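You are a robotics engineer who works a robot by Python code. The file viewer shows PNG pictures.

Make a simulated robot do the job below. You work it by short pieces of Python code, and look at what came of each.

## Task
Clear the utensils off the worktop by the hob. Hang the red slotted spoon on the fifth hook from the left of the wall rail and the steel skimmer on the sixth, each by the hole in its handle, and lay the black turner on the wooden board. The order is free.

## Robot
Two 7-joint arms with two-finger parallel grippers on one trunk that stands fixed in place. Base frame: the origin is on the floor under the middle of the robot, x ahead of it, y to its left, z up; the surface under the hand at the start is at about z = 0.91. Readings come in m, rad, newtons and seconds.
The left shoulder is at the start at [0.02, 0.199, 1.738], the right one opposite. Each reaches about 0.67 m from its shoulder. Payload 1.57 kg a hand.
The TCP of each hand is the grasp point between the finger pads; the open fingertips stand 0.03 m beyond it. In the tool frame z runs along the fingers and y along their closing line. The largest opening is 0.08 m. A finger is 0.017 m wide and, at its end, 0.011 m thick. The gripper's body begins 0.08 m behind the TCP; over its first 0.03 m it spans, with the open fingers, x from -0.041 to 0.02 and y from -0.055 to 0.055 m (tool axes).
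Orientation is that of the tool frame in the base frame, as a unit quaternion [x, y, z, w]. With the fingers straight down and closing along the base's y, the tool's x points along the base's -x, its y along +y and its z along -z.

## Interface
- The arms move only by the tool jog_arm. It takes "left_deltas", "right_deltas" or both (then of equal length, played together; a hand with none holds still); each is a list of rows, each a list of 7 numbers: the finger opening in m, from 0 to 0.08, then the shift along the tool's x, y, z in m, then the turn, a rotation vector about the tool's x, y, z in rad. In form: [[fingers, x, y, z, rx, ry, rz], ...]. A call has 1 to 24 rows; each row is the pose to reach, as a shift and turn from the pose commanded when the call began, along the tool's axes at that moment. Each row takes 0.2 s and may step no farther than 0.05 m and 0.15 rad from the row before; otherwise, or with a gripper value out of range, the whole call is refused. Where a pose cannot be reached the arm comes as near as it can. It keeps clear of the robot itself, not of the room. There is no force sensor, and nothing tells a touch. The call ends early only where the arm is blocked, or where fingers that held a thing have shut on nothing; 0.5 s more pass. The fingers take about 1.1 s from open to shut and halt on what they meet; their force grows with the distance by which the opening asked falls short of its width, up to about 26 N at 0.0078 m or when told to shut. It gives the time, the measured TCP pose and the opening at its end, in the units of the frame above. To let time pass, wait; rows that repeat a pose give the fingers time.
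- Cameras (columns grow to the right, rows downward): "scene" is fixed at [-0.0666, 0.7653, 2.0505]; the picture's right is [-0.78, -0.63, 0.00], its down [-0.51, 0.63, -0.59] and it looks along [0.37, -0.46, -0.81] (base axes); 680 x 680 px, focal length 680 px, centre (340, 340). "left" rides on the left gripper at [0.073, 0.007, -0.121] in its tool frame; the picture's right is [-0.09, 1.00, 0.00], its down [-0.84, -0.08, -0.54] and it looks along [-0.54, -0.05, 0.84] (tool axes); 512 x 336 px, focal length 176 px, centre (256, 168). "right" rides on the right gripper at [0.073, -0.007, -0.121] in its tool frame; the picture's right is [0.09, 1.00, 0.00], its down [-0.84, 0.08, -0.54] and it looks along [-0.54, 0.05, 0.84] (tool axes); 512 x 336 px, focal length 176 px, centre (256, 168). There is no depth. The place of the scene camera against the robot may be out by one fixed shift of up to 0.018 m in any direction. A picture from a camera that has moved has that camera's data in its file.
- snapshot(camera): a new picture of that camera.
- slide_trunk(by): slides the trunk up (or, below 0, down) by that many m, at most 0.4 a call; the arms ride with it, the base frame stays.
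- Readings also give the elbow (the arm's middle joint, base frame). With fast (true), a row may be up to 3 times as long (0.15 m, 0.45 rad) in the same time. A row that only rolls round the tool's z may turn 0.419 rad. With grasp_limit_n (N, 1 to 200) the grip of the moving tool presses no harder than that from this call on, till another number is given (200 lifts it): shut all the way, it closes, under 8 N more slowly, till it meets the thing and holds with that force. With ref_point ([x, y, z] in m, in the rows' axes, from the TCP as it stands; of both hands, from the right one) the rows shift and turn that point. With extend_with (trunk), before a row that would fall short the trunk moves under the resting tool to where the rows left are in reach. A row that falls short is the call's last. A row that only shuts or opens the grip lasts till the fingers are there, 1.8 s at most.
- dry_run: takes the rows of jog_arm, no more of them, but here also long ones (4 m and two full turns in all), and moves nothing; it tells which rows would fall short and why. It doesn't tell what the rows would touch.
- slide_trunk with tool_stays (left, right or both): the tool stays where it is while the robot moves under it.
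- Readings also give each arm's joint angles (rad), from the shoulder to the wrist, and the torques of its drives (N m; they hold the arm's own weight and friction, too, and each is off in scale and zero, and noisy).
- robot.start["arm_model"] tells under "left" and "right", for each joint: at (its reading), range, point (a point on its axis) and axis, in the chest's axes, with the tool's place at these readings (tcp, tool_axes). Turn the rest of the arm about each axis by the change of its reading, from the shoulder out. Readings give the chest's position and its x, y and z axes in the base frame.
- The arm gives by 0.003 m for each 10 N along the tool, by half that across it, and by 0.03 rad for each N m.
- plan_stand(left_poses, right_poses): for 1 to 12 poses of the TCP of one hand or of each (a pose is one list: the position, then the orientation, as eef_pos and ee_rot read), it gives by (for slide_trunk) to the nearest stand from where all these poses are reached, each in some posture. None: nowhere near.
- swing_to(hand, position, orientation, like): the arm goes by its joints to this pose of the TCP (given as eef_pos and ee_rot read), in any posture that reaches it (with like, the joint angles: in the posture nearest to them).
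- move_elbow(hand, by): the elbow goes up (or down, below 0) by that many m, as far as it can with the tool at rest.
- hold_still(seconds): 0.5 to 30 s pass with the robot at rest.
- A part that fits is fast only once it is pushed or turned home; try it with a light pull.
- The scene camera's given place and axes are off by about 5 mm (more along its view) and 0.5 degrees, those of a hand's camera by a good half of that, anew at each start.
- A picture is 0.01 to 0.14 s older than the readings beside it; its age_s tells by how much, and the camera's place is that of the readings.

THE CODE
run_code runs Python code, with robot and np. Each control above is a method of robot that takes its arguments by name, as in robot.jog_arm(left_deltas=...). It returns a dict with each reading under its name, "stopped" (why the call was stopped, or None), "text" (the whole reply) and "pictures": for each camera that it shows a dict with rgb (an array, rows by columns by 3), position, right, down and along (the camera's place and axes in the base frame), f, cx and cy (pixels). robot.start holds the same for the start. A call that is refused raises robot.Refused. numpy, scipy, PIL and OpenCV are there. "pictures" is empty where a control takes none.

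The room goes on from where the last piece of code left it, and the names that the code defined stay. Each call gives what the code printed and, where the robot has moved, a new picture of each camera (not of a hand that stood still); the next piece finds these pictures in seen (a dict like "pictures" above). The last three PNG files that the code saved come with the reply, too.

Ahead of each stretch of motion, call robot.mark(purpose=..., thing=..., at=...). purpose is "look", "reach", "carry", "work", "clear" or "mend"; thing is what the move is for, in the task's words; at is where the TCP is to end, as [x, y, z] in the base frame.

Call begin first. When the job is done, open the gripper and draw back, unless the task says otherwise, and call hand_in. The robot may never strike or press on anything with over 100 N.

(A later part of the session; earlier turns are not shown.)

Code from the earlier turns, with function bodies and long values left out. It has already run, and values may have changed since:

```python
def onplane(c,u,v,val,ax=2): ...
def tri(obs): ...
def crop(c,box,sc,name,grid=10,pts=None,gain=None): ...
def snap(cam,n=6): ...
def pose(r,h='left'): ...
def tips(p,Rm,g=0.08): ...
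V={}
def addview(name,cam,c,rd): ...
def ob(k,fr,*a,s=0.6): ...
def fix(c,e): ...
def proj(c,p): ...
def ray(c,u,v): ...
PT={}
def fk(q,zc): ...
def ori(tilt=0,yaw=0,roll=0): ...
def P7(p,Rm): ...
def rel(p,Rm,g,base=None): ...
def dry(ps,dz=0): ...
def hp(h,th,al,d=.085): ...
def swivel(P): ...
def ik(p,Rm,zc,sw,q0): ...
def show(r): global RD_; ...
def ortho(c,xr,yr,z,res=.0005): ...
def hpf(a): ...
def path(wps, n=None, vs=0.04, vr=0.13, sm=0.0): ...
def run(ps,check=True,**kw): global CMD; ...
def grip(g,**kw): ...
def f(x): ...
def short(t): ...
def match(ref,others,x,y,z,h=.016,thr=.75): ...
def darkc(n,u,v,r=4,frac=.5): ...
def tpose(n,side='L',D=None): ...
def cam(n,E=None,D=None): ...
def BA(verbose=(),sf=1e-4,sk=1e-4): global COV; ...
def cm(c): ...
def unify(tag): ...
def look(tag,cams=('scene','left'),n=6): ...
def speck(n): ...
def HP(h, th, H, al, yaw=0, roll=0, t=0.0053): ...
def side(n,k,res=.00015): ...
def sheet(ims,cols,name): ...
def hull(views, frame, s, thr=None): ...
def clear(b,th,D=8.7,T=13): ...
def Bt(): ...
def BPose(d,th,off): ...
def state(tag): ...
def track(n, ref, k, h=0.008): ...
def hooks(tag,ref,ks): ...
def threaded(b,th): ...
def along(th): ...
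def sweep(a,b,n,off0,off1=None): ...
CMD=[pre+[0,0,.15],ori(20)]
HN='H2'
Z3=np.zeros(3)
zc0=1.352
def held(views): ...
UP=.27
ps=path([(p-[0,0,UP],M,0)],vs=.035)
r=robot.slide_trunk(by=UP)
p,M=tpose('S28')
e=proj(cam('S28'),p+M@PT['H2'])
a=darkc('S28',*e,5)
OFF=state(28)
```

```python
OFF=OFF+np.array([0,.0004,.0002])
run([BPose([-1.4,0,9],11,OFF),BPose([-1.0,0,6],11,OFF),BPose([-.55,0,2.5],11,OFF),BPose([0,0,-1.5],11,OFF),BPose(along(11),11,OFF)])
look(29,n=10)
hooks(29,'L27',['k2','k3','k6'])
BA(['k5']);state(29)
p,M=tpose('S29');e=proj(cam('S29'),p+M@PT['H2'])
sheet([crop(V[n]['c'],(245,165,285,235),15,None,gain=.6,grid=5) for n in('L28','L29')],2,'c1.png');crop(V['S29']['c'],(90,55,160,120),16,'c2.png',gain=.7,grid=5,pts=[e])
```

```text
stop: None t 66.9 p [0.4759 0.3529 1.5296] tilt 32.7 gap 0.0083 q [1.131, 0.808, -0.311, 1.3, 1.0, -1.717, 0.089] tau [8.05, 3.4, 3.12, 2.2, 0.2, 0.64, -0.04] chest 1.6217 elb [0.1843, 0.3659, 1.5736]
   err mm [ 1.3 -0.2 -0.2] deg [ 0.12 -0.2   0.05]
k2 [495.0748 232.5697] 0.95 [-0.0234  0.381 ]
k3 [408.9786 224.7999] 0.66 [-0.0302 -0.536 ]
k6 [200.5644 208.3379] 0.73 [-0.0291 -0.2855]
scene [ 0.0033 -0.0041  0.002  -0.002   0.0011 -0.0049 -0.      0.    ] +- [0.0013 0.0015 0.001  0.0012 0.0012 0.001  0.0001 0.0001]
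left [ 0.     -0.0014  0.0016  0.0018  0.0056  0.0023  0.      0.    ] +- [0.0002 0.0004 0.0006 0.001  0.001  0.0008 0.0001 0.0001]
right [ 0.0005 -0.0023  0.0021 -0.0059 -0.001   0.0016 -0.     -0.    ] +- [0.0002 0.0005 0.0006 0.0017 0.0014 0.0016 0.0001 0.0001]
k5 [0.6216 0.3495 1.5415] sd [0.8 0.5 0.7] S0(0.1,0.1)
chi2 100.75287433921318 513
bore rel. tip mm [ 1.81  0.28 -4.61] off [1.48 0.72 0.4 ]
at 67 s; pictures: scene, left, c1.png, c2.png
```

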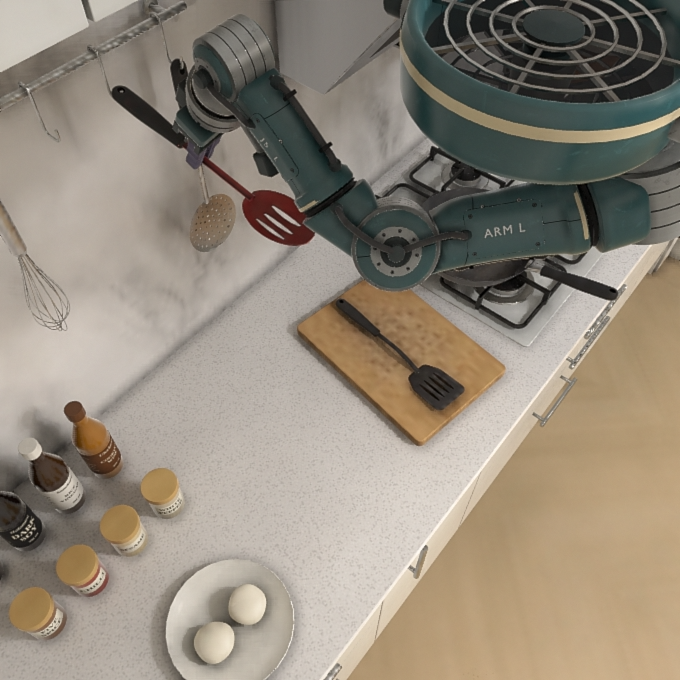

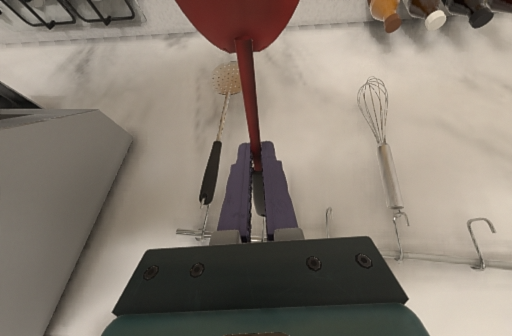

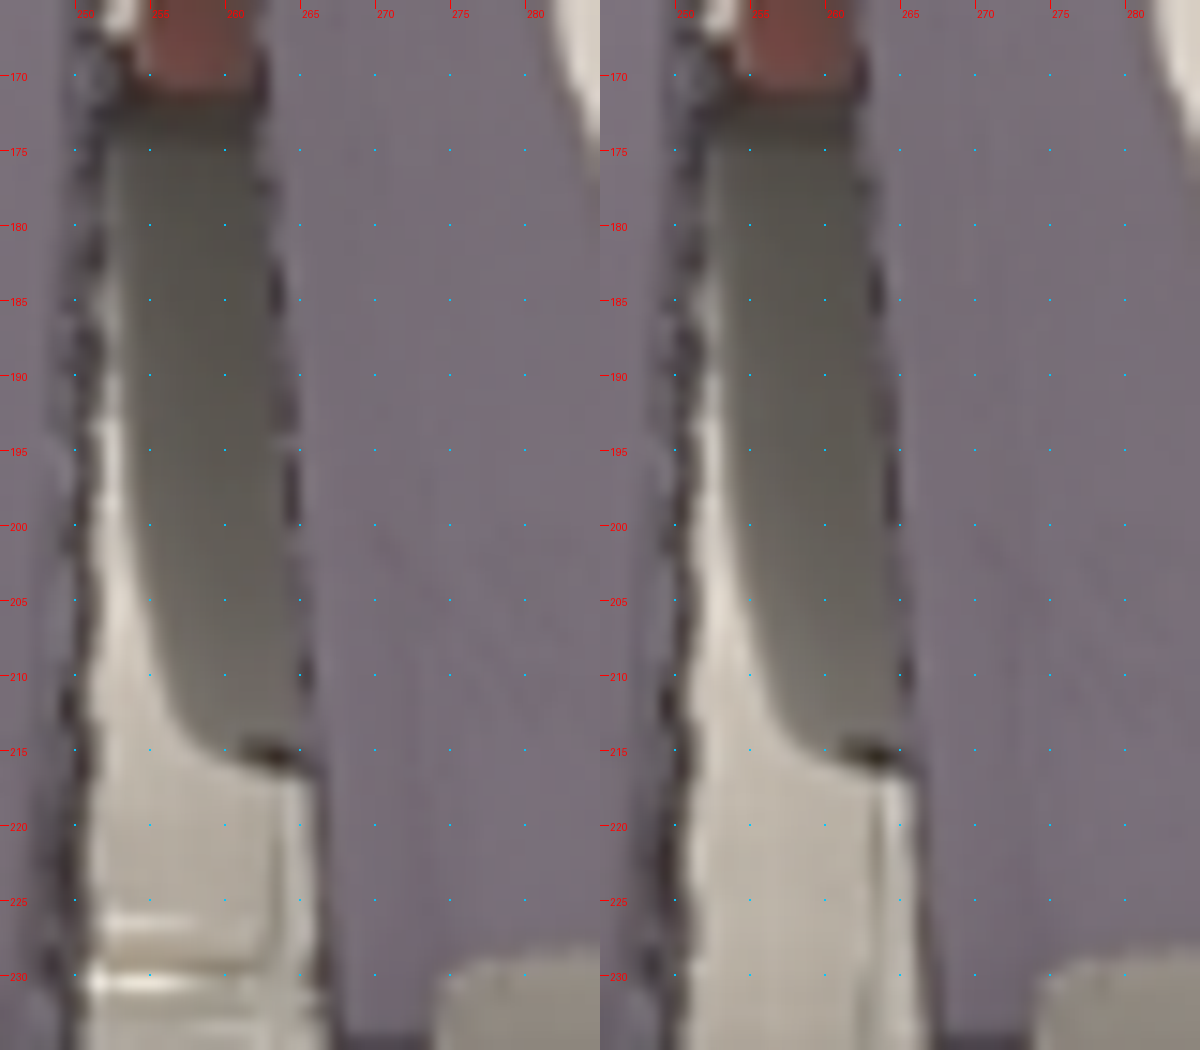

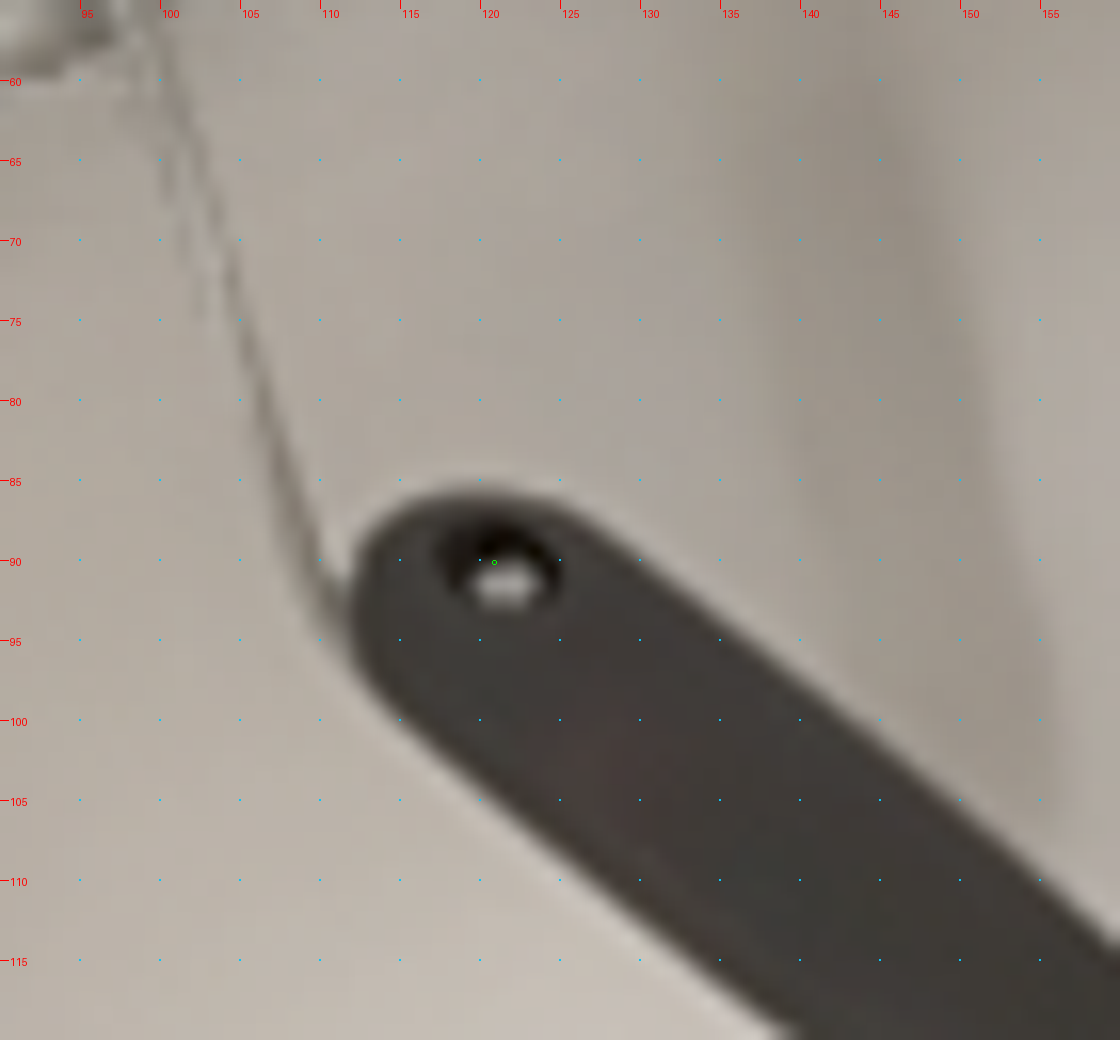

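```python
OFF2=np.array([.0008,.0004,.0002])
run(sweep(11,62,15,OFF,OFF2));OFF=OFF2
look(30,n=6);state(30)
p,M=tpose('S30');e=proj(cam('S30'),p+M@PT['H2'])
sheet([crop(V[n]['c'],(245,165,285,235),15,None,gain=.6,grid=5) for n in('L29','L30')],2,'c1.png');crop(V['S30']['c'],(90,65,160,130),16,'c2.png',gain=.7,grid=5,pts=[e])
for dz in (.15,.17,.19,.21):
    print(dz,short(dry([(CMD[0],CMD[1])]+[p[:2] for p in sweep(62,89,10,OFF)],dz)))
```

```text
stop: None t 70.2 p [0.5417 0.3537 1.4059] tilt 83.5 gap 0.0083 q [0.391, 0.536, 0.033, 1.168, 1.632, -0.41, -1.098] tau [8.52, 5.86, 2.7, 3.95, 0.44, 0.77, 0.0] chest 1.6217 elb [0.1193, 0.3209, 1.4406]
   err mm [ 0.9  0.6 -0.6] deg [ 0.27  0.03 -0.03]
bore rel. tip mm [  7.83   0.48 -16.46] off [ 1.09  0.88 -0.26]
0.15 row 11 (row 11: the arm is stretched; short by 0.004 m and 0.017 rad
0.17 every row is in reach
0.19 every row is in reach
0.21 every row is in reach
at 70 s; pictures: scene, left, c1.png, c2.png
```

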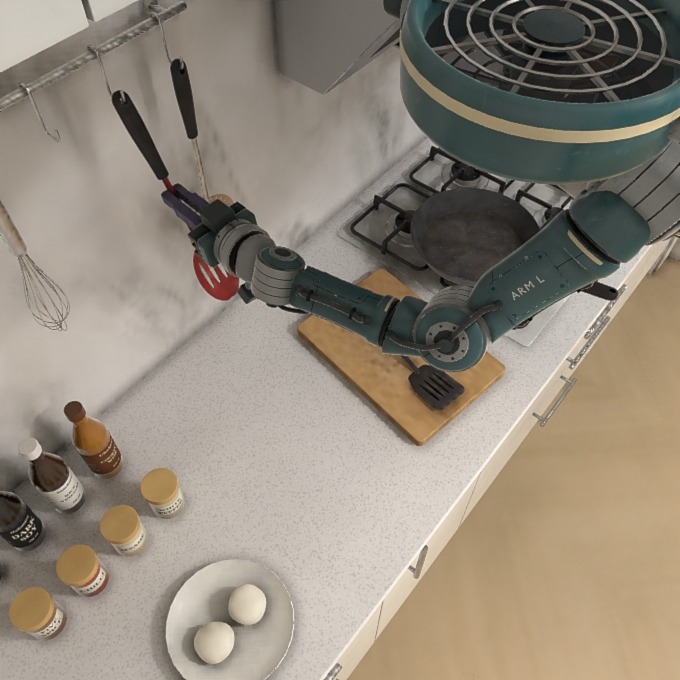

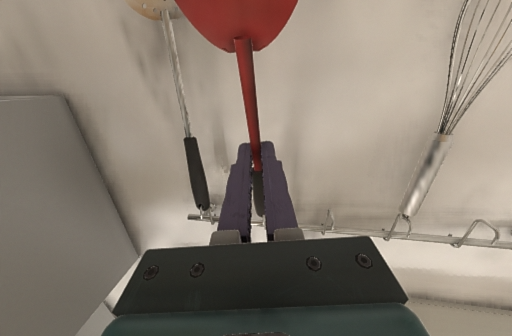

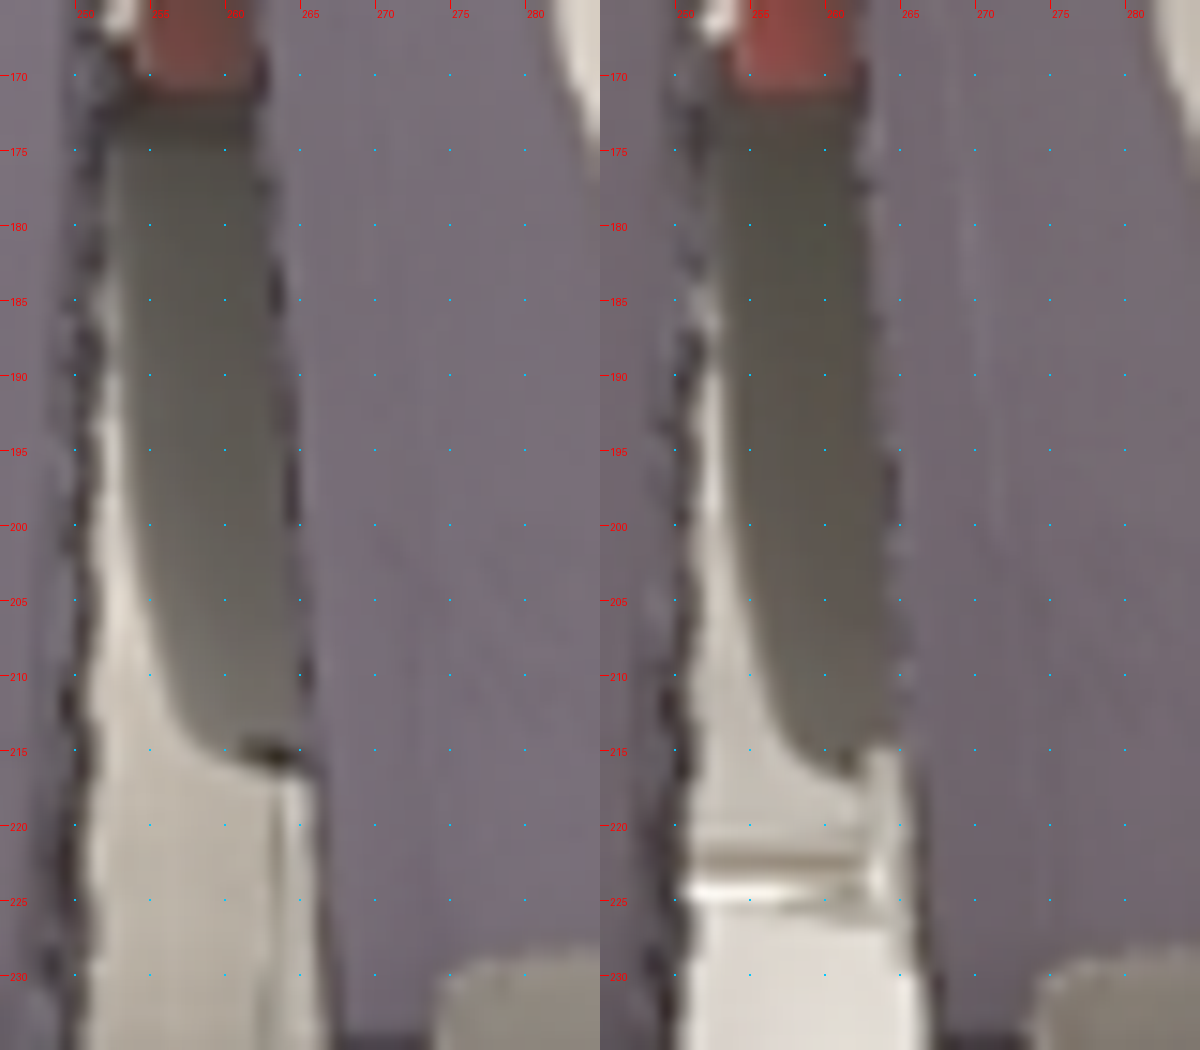

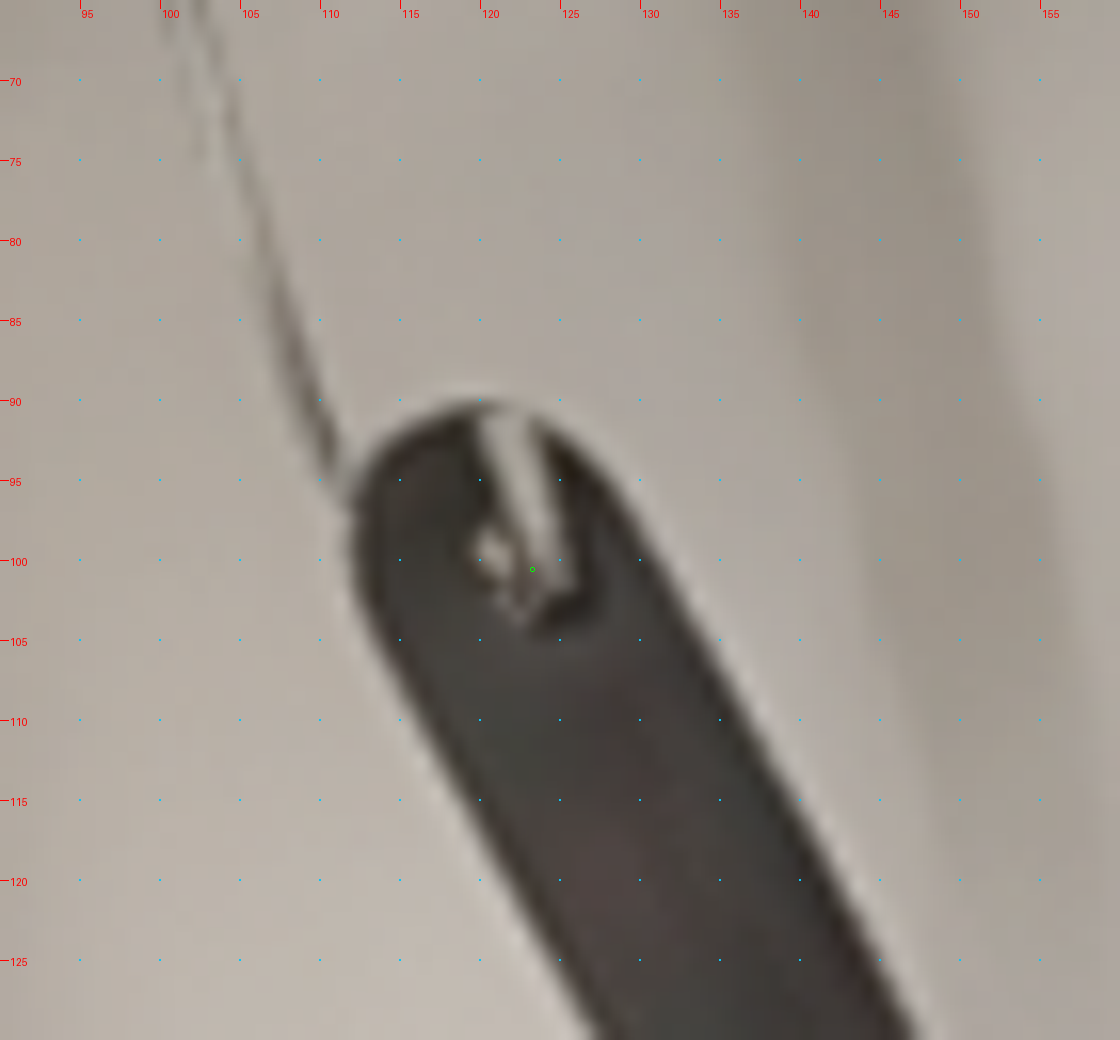

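```python
r=robot.slide_trunk(by=-.19,tool_stays='left');show(r);print(pose(r)[0]-CMD[0])
look(31,n=4);state(31)
assert r['stopped'] is None and np.linalg.norm(pose(r)[0]-CMD[0])<.004
run(sweep(62,88.5,11,OFF,np.array([.0008,.0004,.0004])))
look(32,n=6);state(32)
p,M=tpose('S32');e=proj(cam('S32'),p+M@PT['H2'])
sheet([crop(V[n]['c'],(245,165,285,235),12,None,gain=.6,grid=5) for n in('L30','L31','L32')],3,'c1.png');crop(V['S32']['c'],(90,65,160,130),16,'c2.png',gain=.7,grid=5,pts=[e])
```

```text
stop: None t 73.5 p [0.5416 0.3533 1.4059] tilt 83.8 gap 0.0083 q [0.66, 0.796, -0.047, 1.553, 0.99, -0.73, -0.075] tau [8.81, 4.88, 3.94, 2.65, 0.14, 1.26, -0.12] chest 1.4342 elb [0.1452, 0.3696, 1.3168]
[ 0.0008  0.0002 -0.0006]
bore rel. tip mm [  7.64   0.2  -16.17] off [0.9  0.6  0.03]
stop: None t 76.2 p [0.6098 0.3526 1.3777] tilt 110.2 gap 0.0083 q [0.955, 0.337, 0.333, 0.611, 2.009, -0.681, -1.97] tau [10.47, 3.24, 0.2, 3.64, 0.61, -0.43, -0.08] chest 1.4344 elb [0.2217, 0.2863, 1.3239]
   err mm [ 0.7 -0.5  0.3] deg [-0.03 -0.14  0.06]
bore rel. tip mm [ 13.67  -0.31 -18.2 ] off [0.79 0.09 0.54]
at 76 s; pictures: scene, right, left, c1.png, c2.png
```

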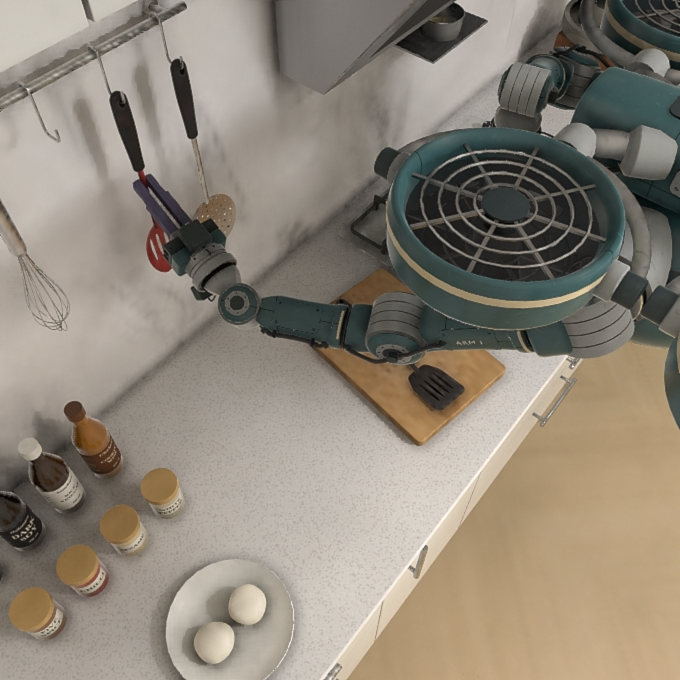

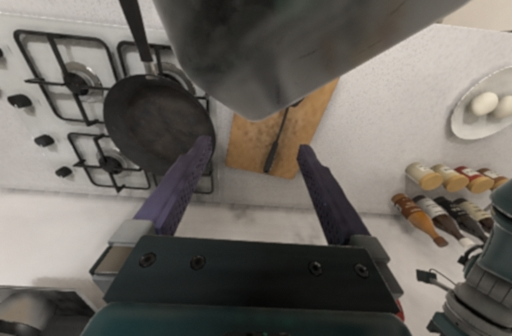

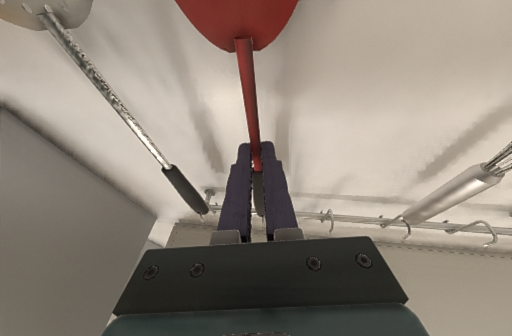

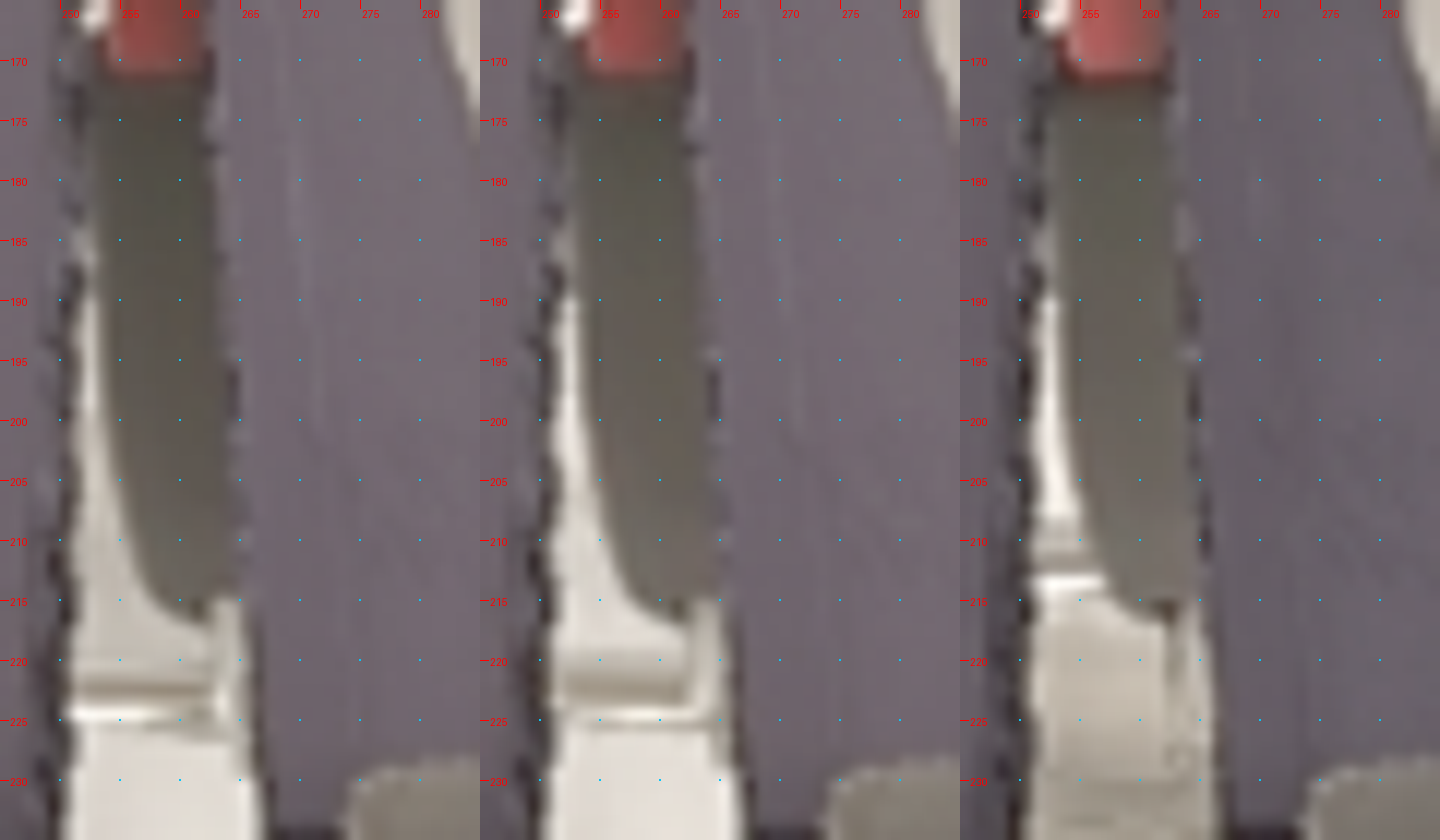

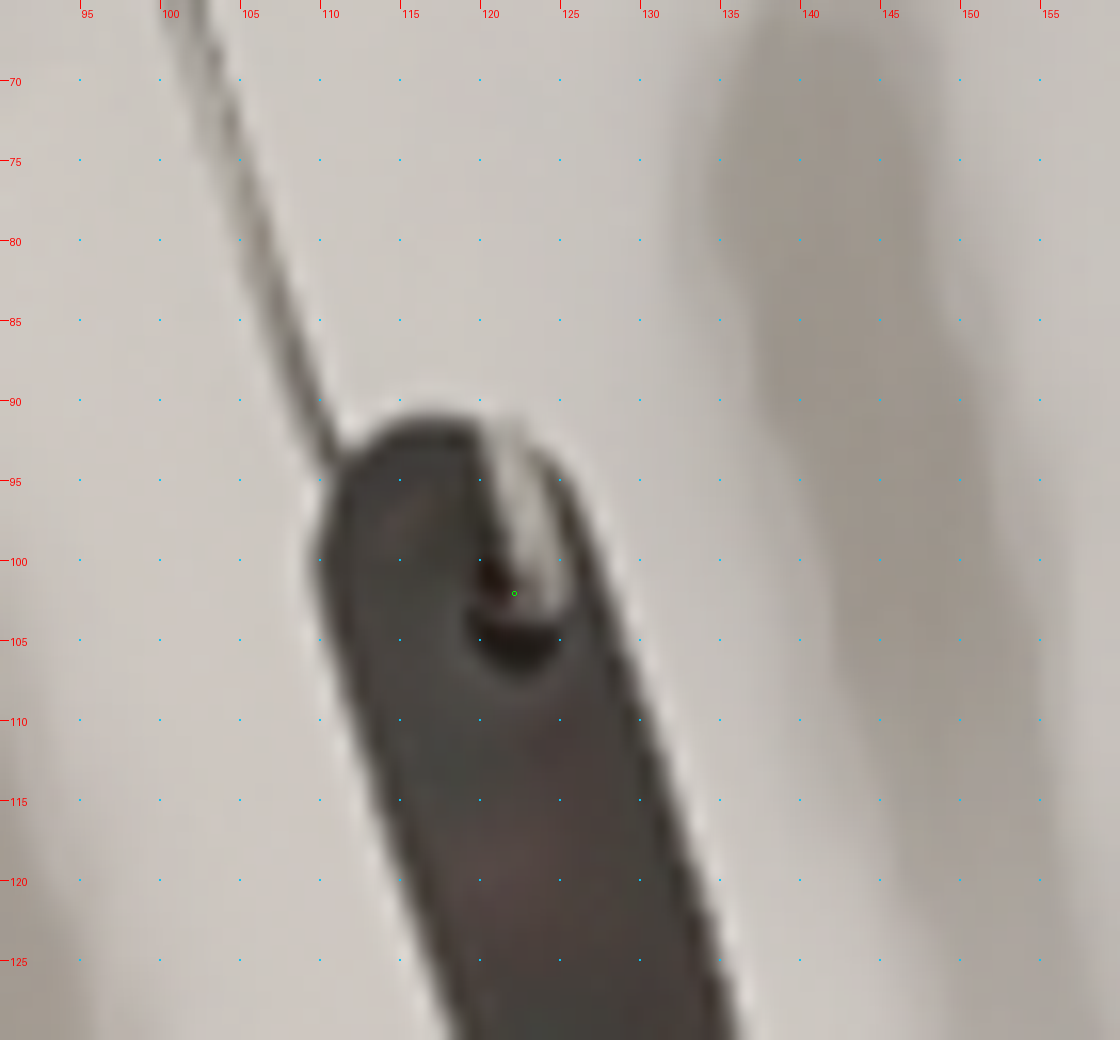

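```python
robot.mark(purpose='clear',thing='red slotted spoon',at=[.45,.38,1.31])
grip(.04)
run(path([(CMD[0]-.05*CMD[1][:,2],CMD[1],.06),([.45,.38,1.31],ori(80,-5),.08)],sm=.07))
look(33,('scene','left','right'),n=4)
crop(V['S33']['c'],(0,0,260,340),4,'c1.png',gain=.8,grid=0);crop(V['L33']['c'],(0,0,512,336),3,'c2.png',grid=0)
sheet([crop(V[n]['c'],(0,0,680,680),1,None,grid=0) for n in('S0','S33')],2,'c3.png')
print('motion between frames',V['S33']['c']['std'])
c=cam('S15');A=np.array([.341,.065]);t=np.radians(-8.8);Q=np.array([[np.cos(t),np.sin(t)],[-np.sin(t),np.cos(t)]])
print('turner ends in board axes (half sizes .178,.124)',[Q@(onplane(c,u,v,z)[:2]-A) for u,v,z in((337,300,.937),(465,389,.932),(440,410,.932))])
```

```text
stop: None t 77.4 p [0.6095 0.353  1.3777] tilt 109.9 gap 0.0399 q [0.953, 0.337, 0.332, 0.614, 2.007, -0.681, -1.965] tau [9.73, 2.73, 0.33, 3.48, 0.54, -0.31, -0.08] chest 1.4344 elb [0.2217, 0.2863, 1.3239]
   err mm [ 0.4 -0.1  0.3] deg [-0.01  0.11  0.06]
stop: None t 79.4 p [0.4509 0.3804 1.3094] tilt 79.8 gap 0.0782 q [-0.084, 0.874, 0.321, 1.885, 1.005, -0.539, -0.072] tau [4.12, 7.36, 3.82, 2.11, 0.15, 0.91, -0.08] chest 1.4324 elb [0.0327, 0.3865, 1.2855]
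   err mm [ 0.9  0.4 -0.6] deg [ 0.05  0.15 -0.05]
motion between frames 0.5372174270084242
turner ends in board axes (half sizes .178,.124) [array([0.1715, 0.0175]), array([-0.1555, -0.0224]), array([-0.1554,  0.0478])]
at 79 s; pictures: scene, left, c1.png, c2.png, c3.png
```

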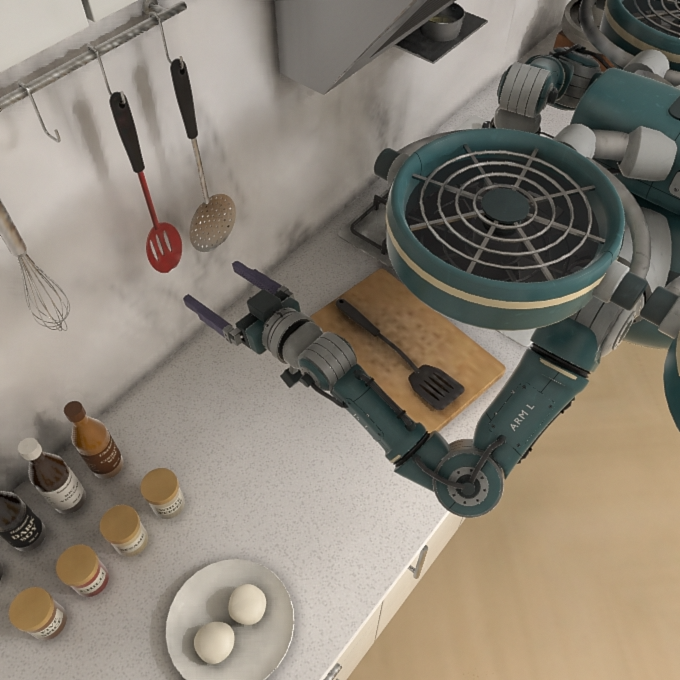

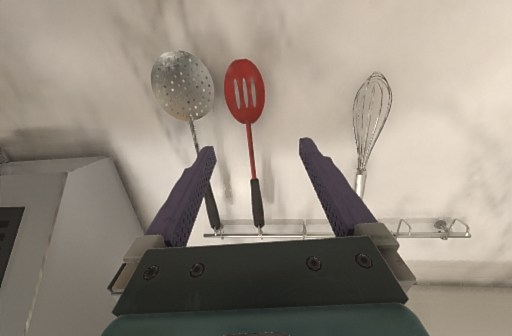

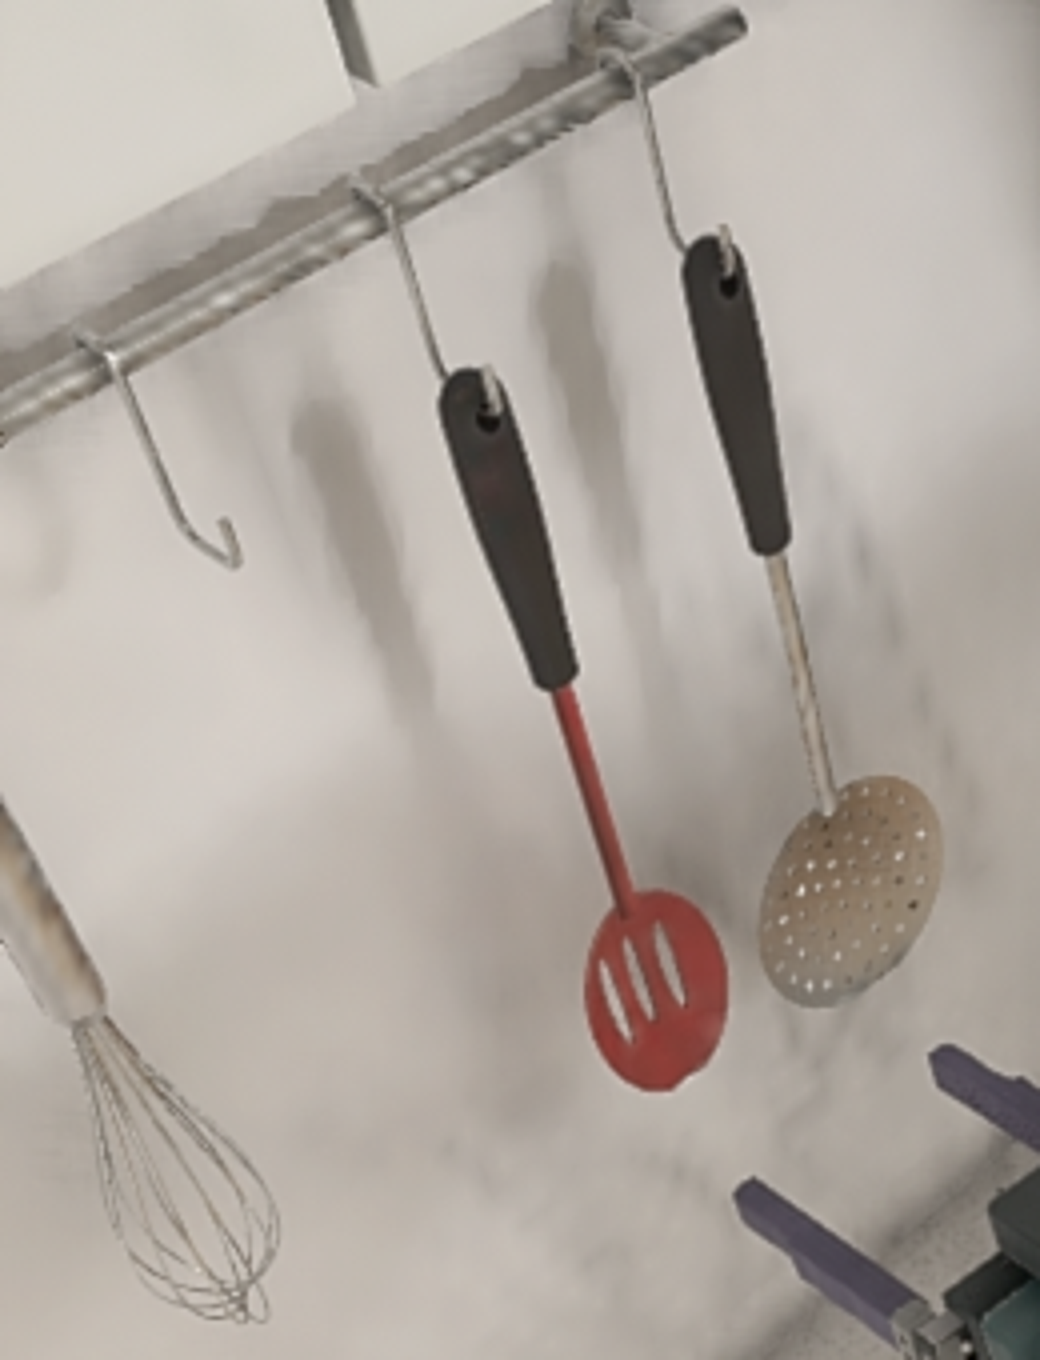

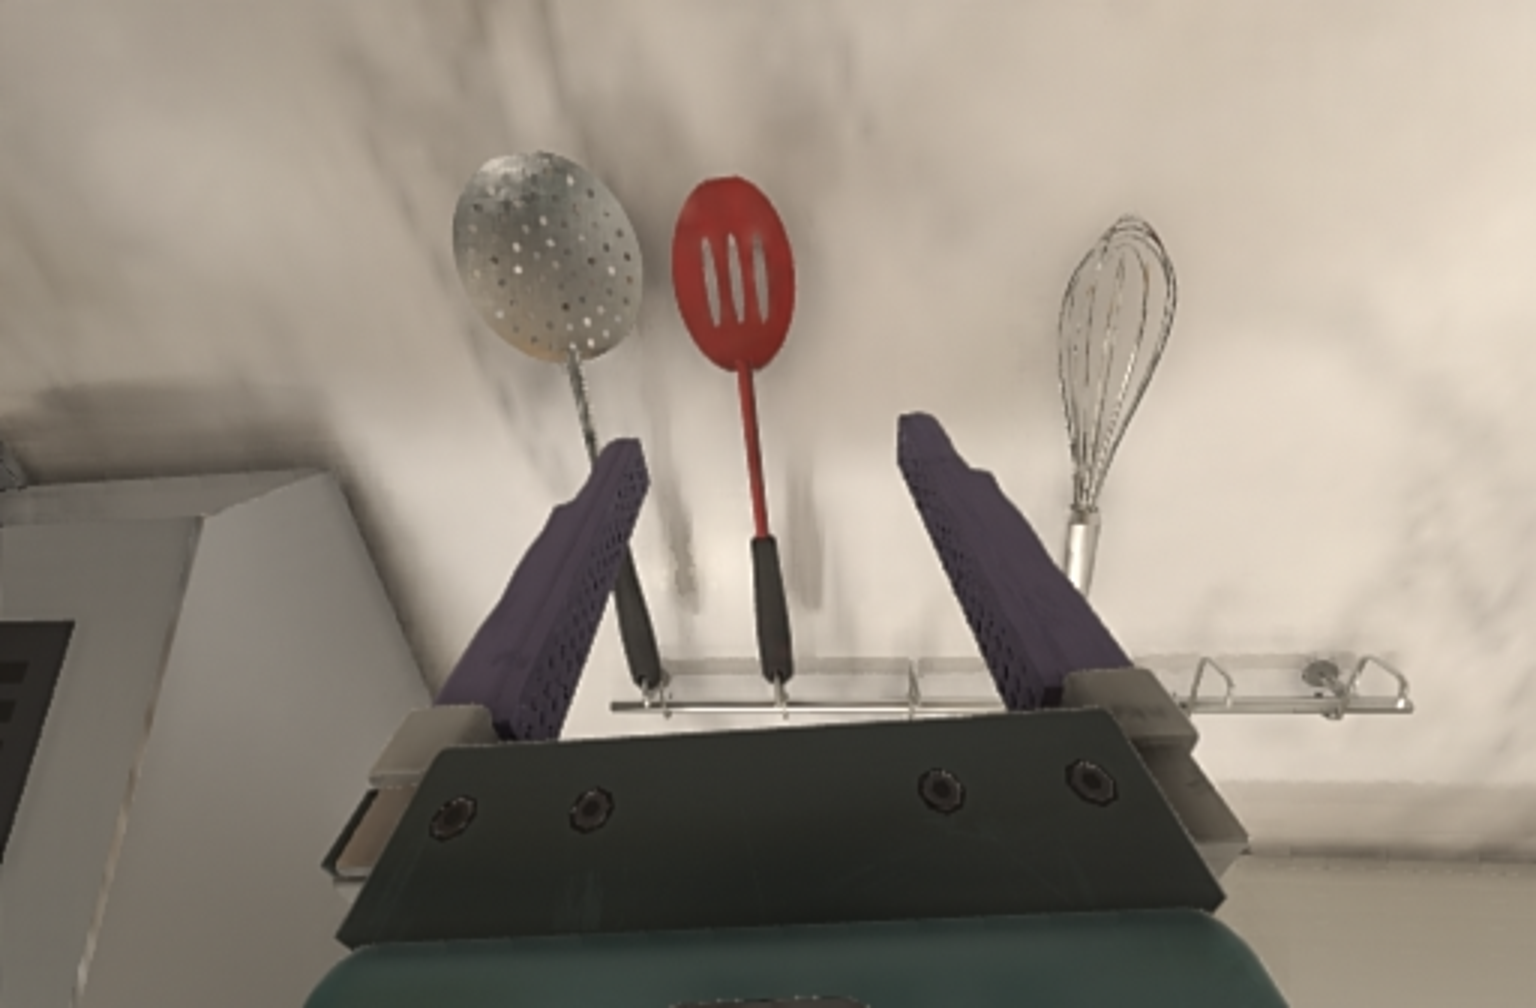

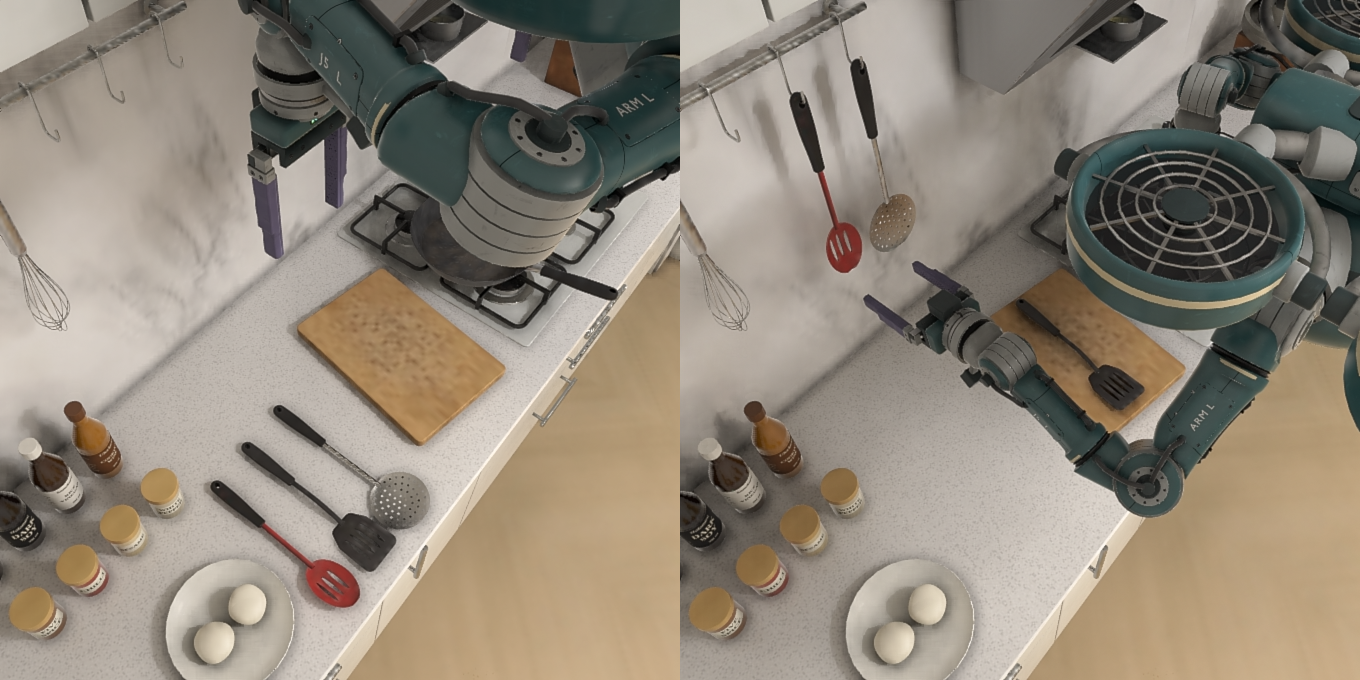

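Request:
hand_in()

```text
Handed in.
```

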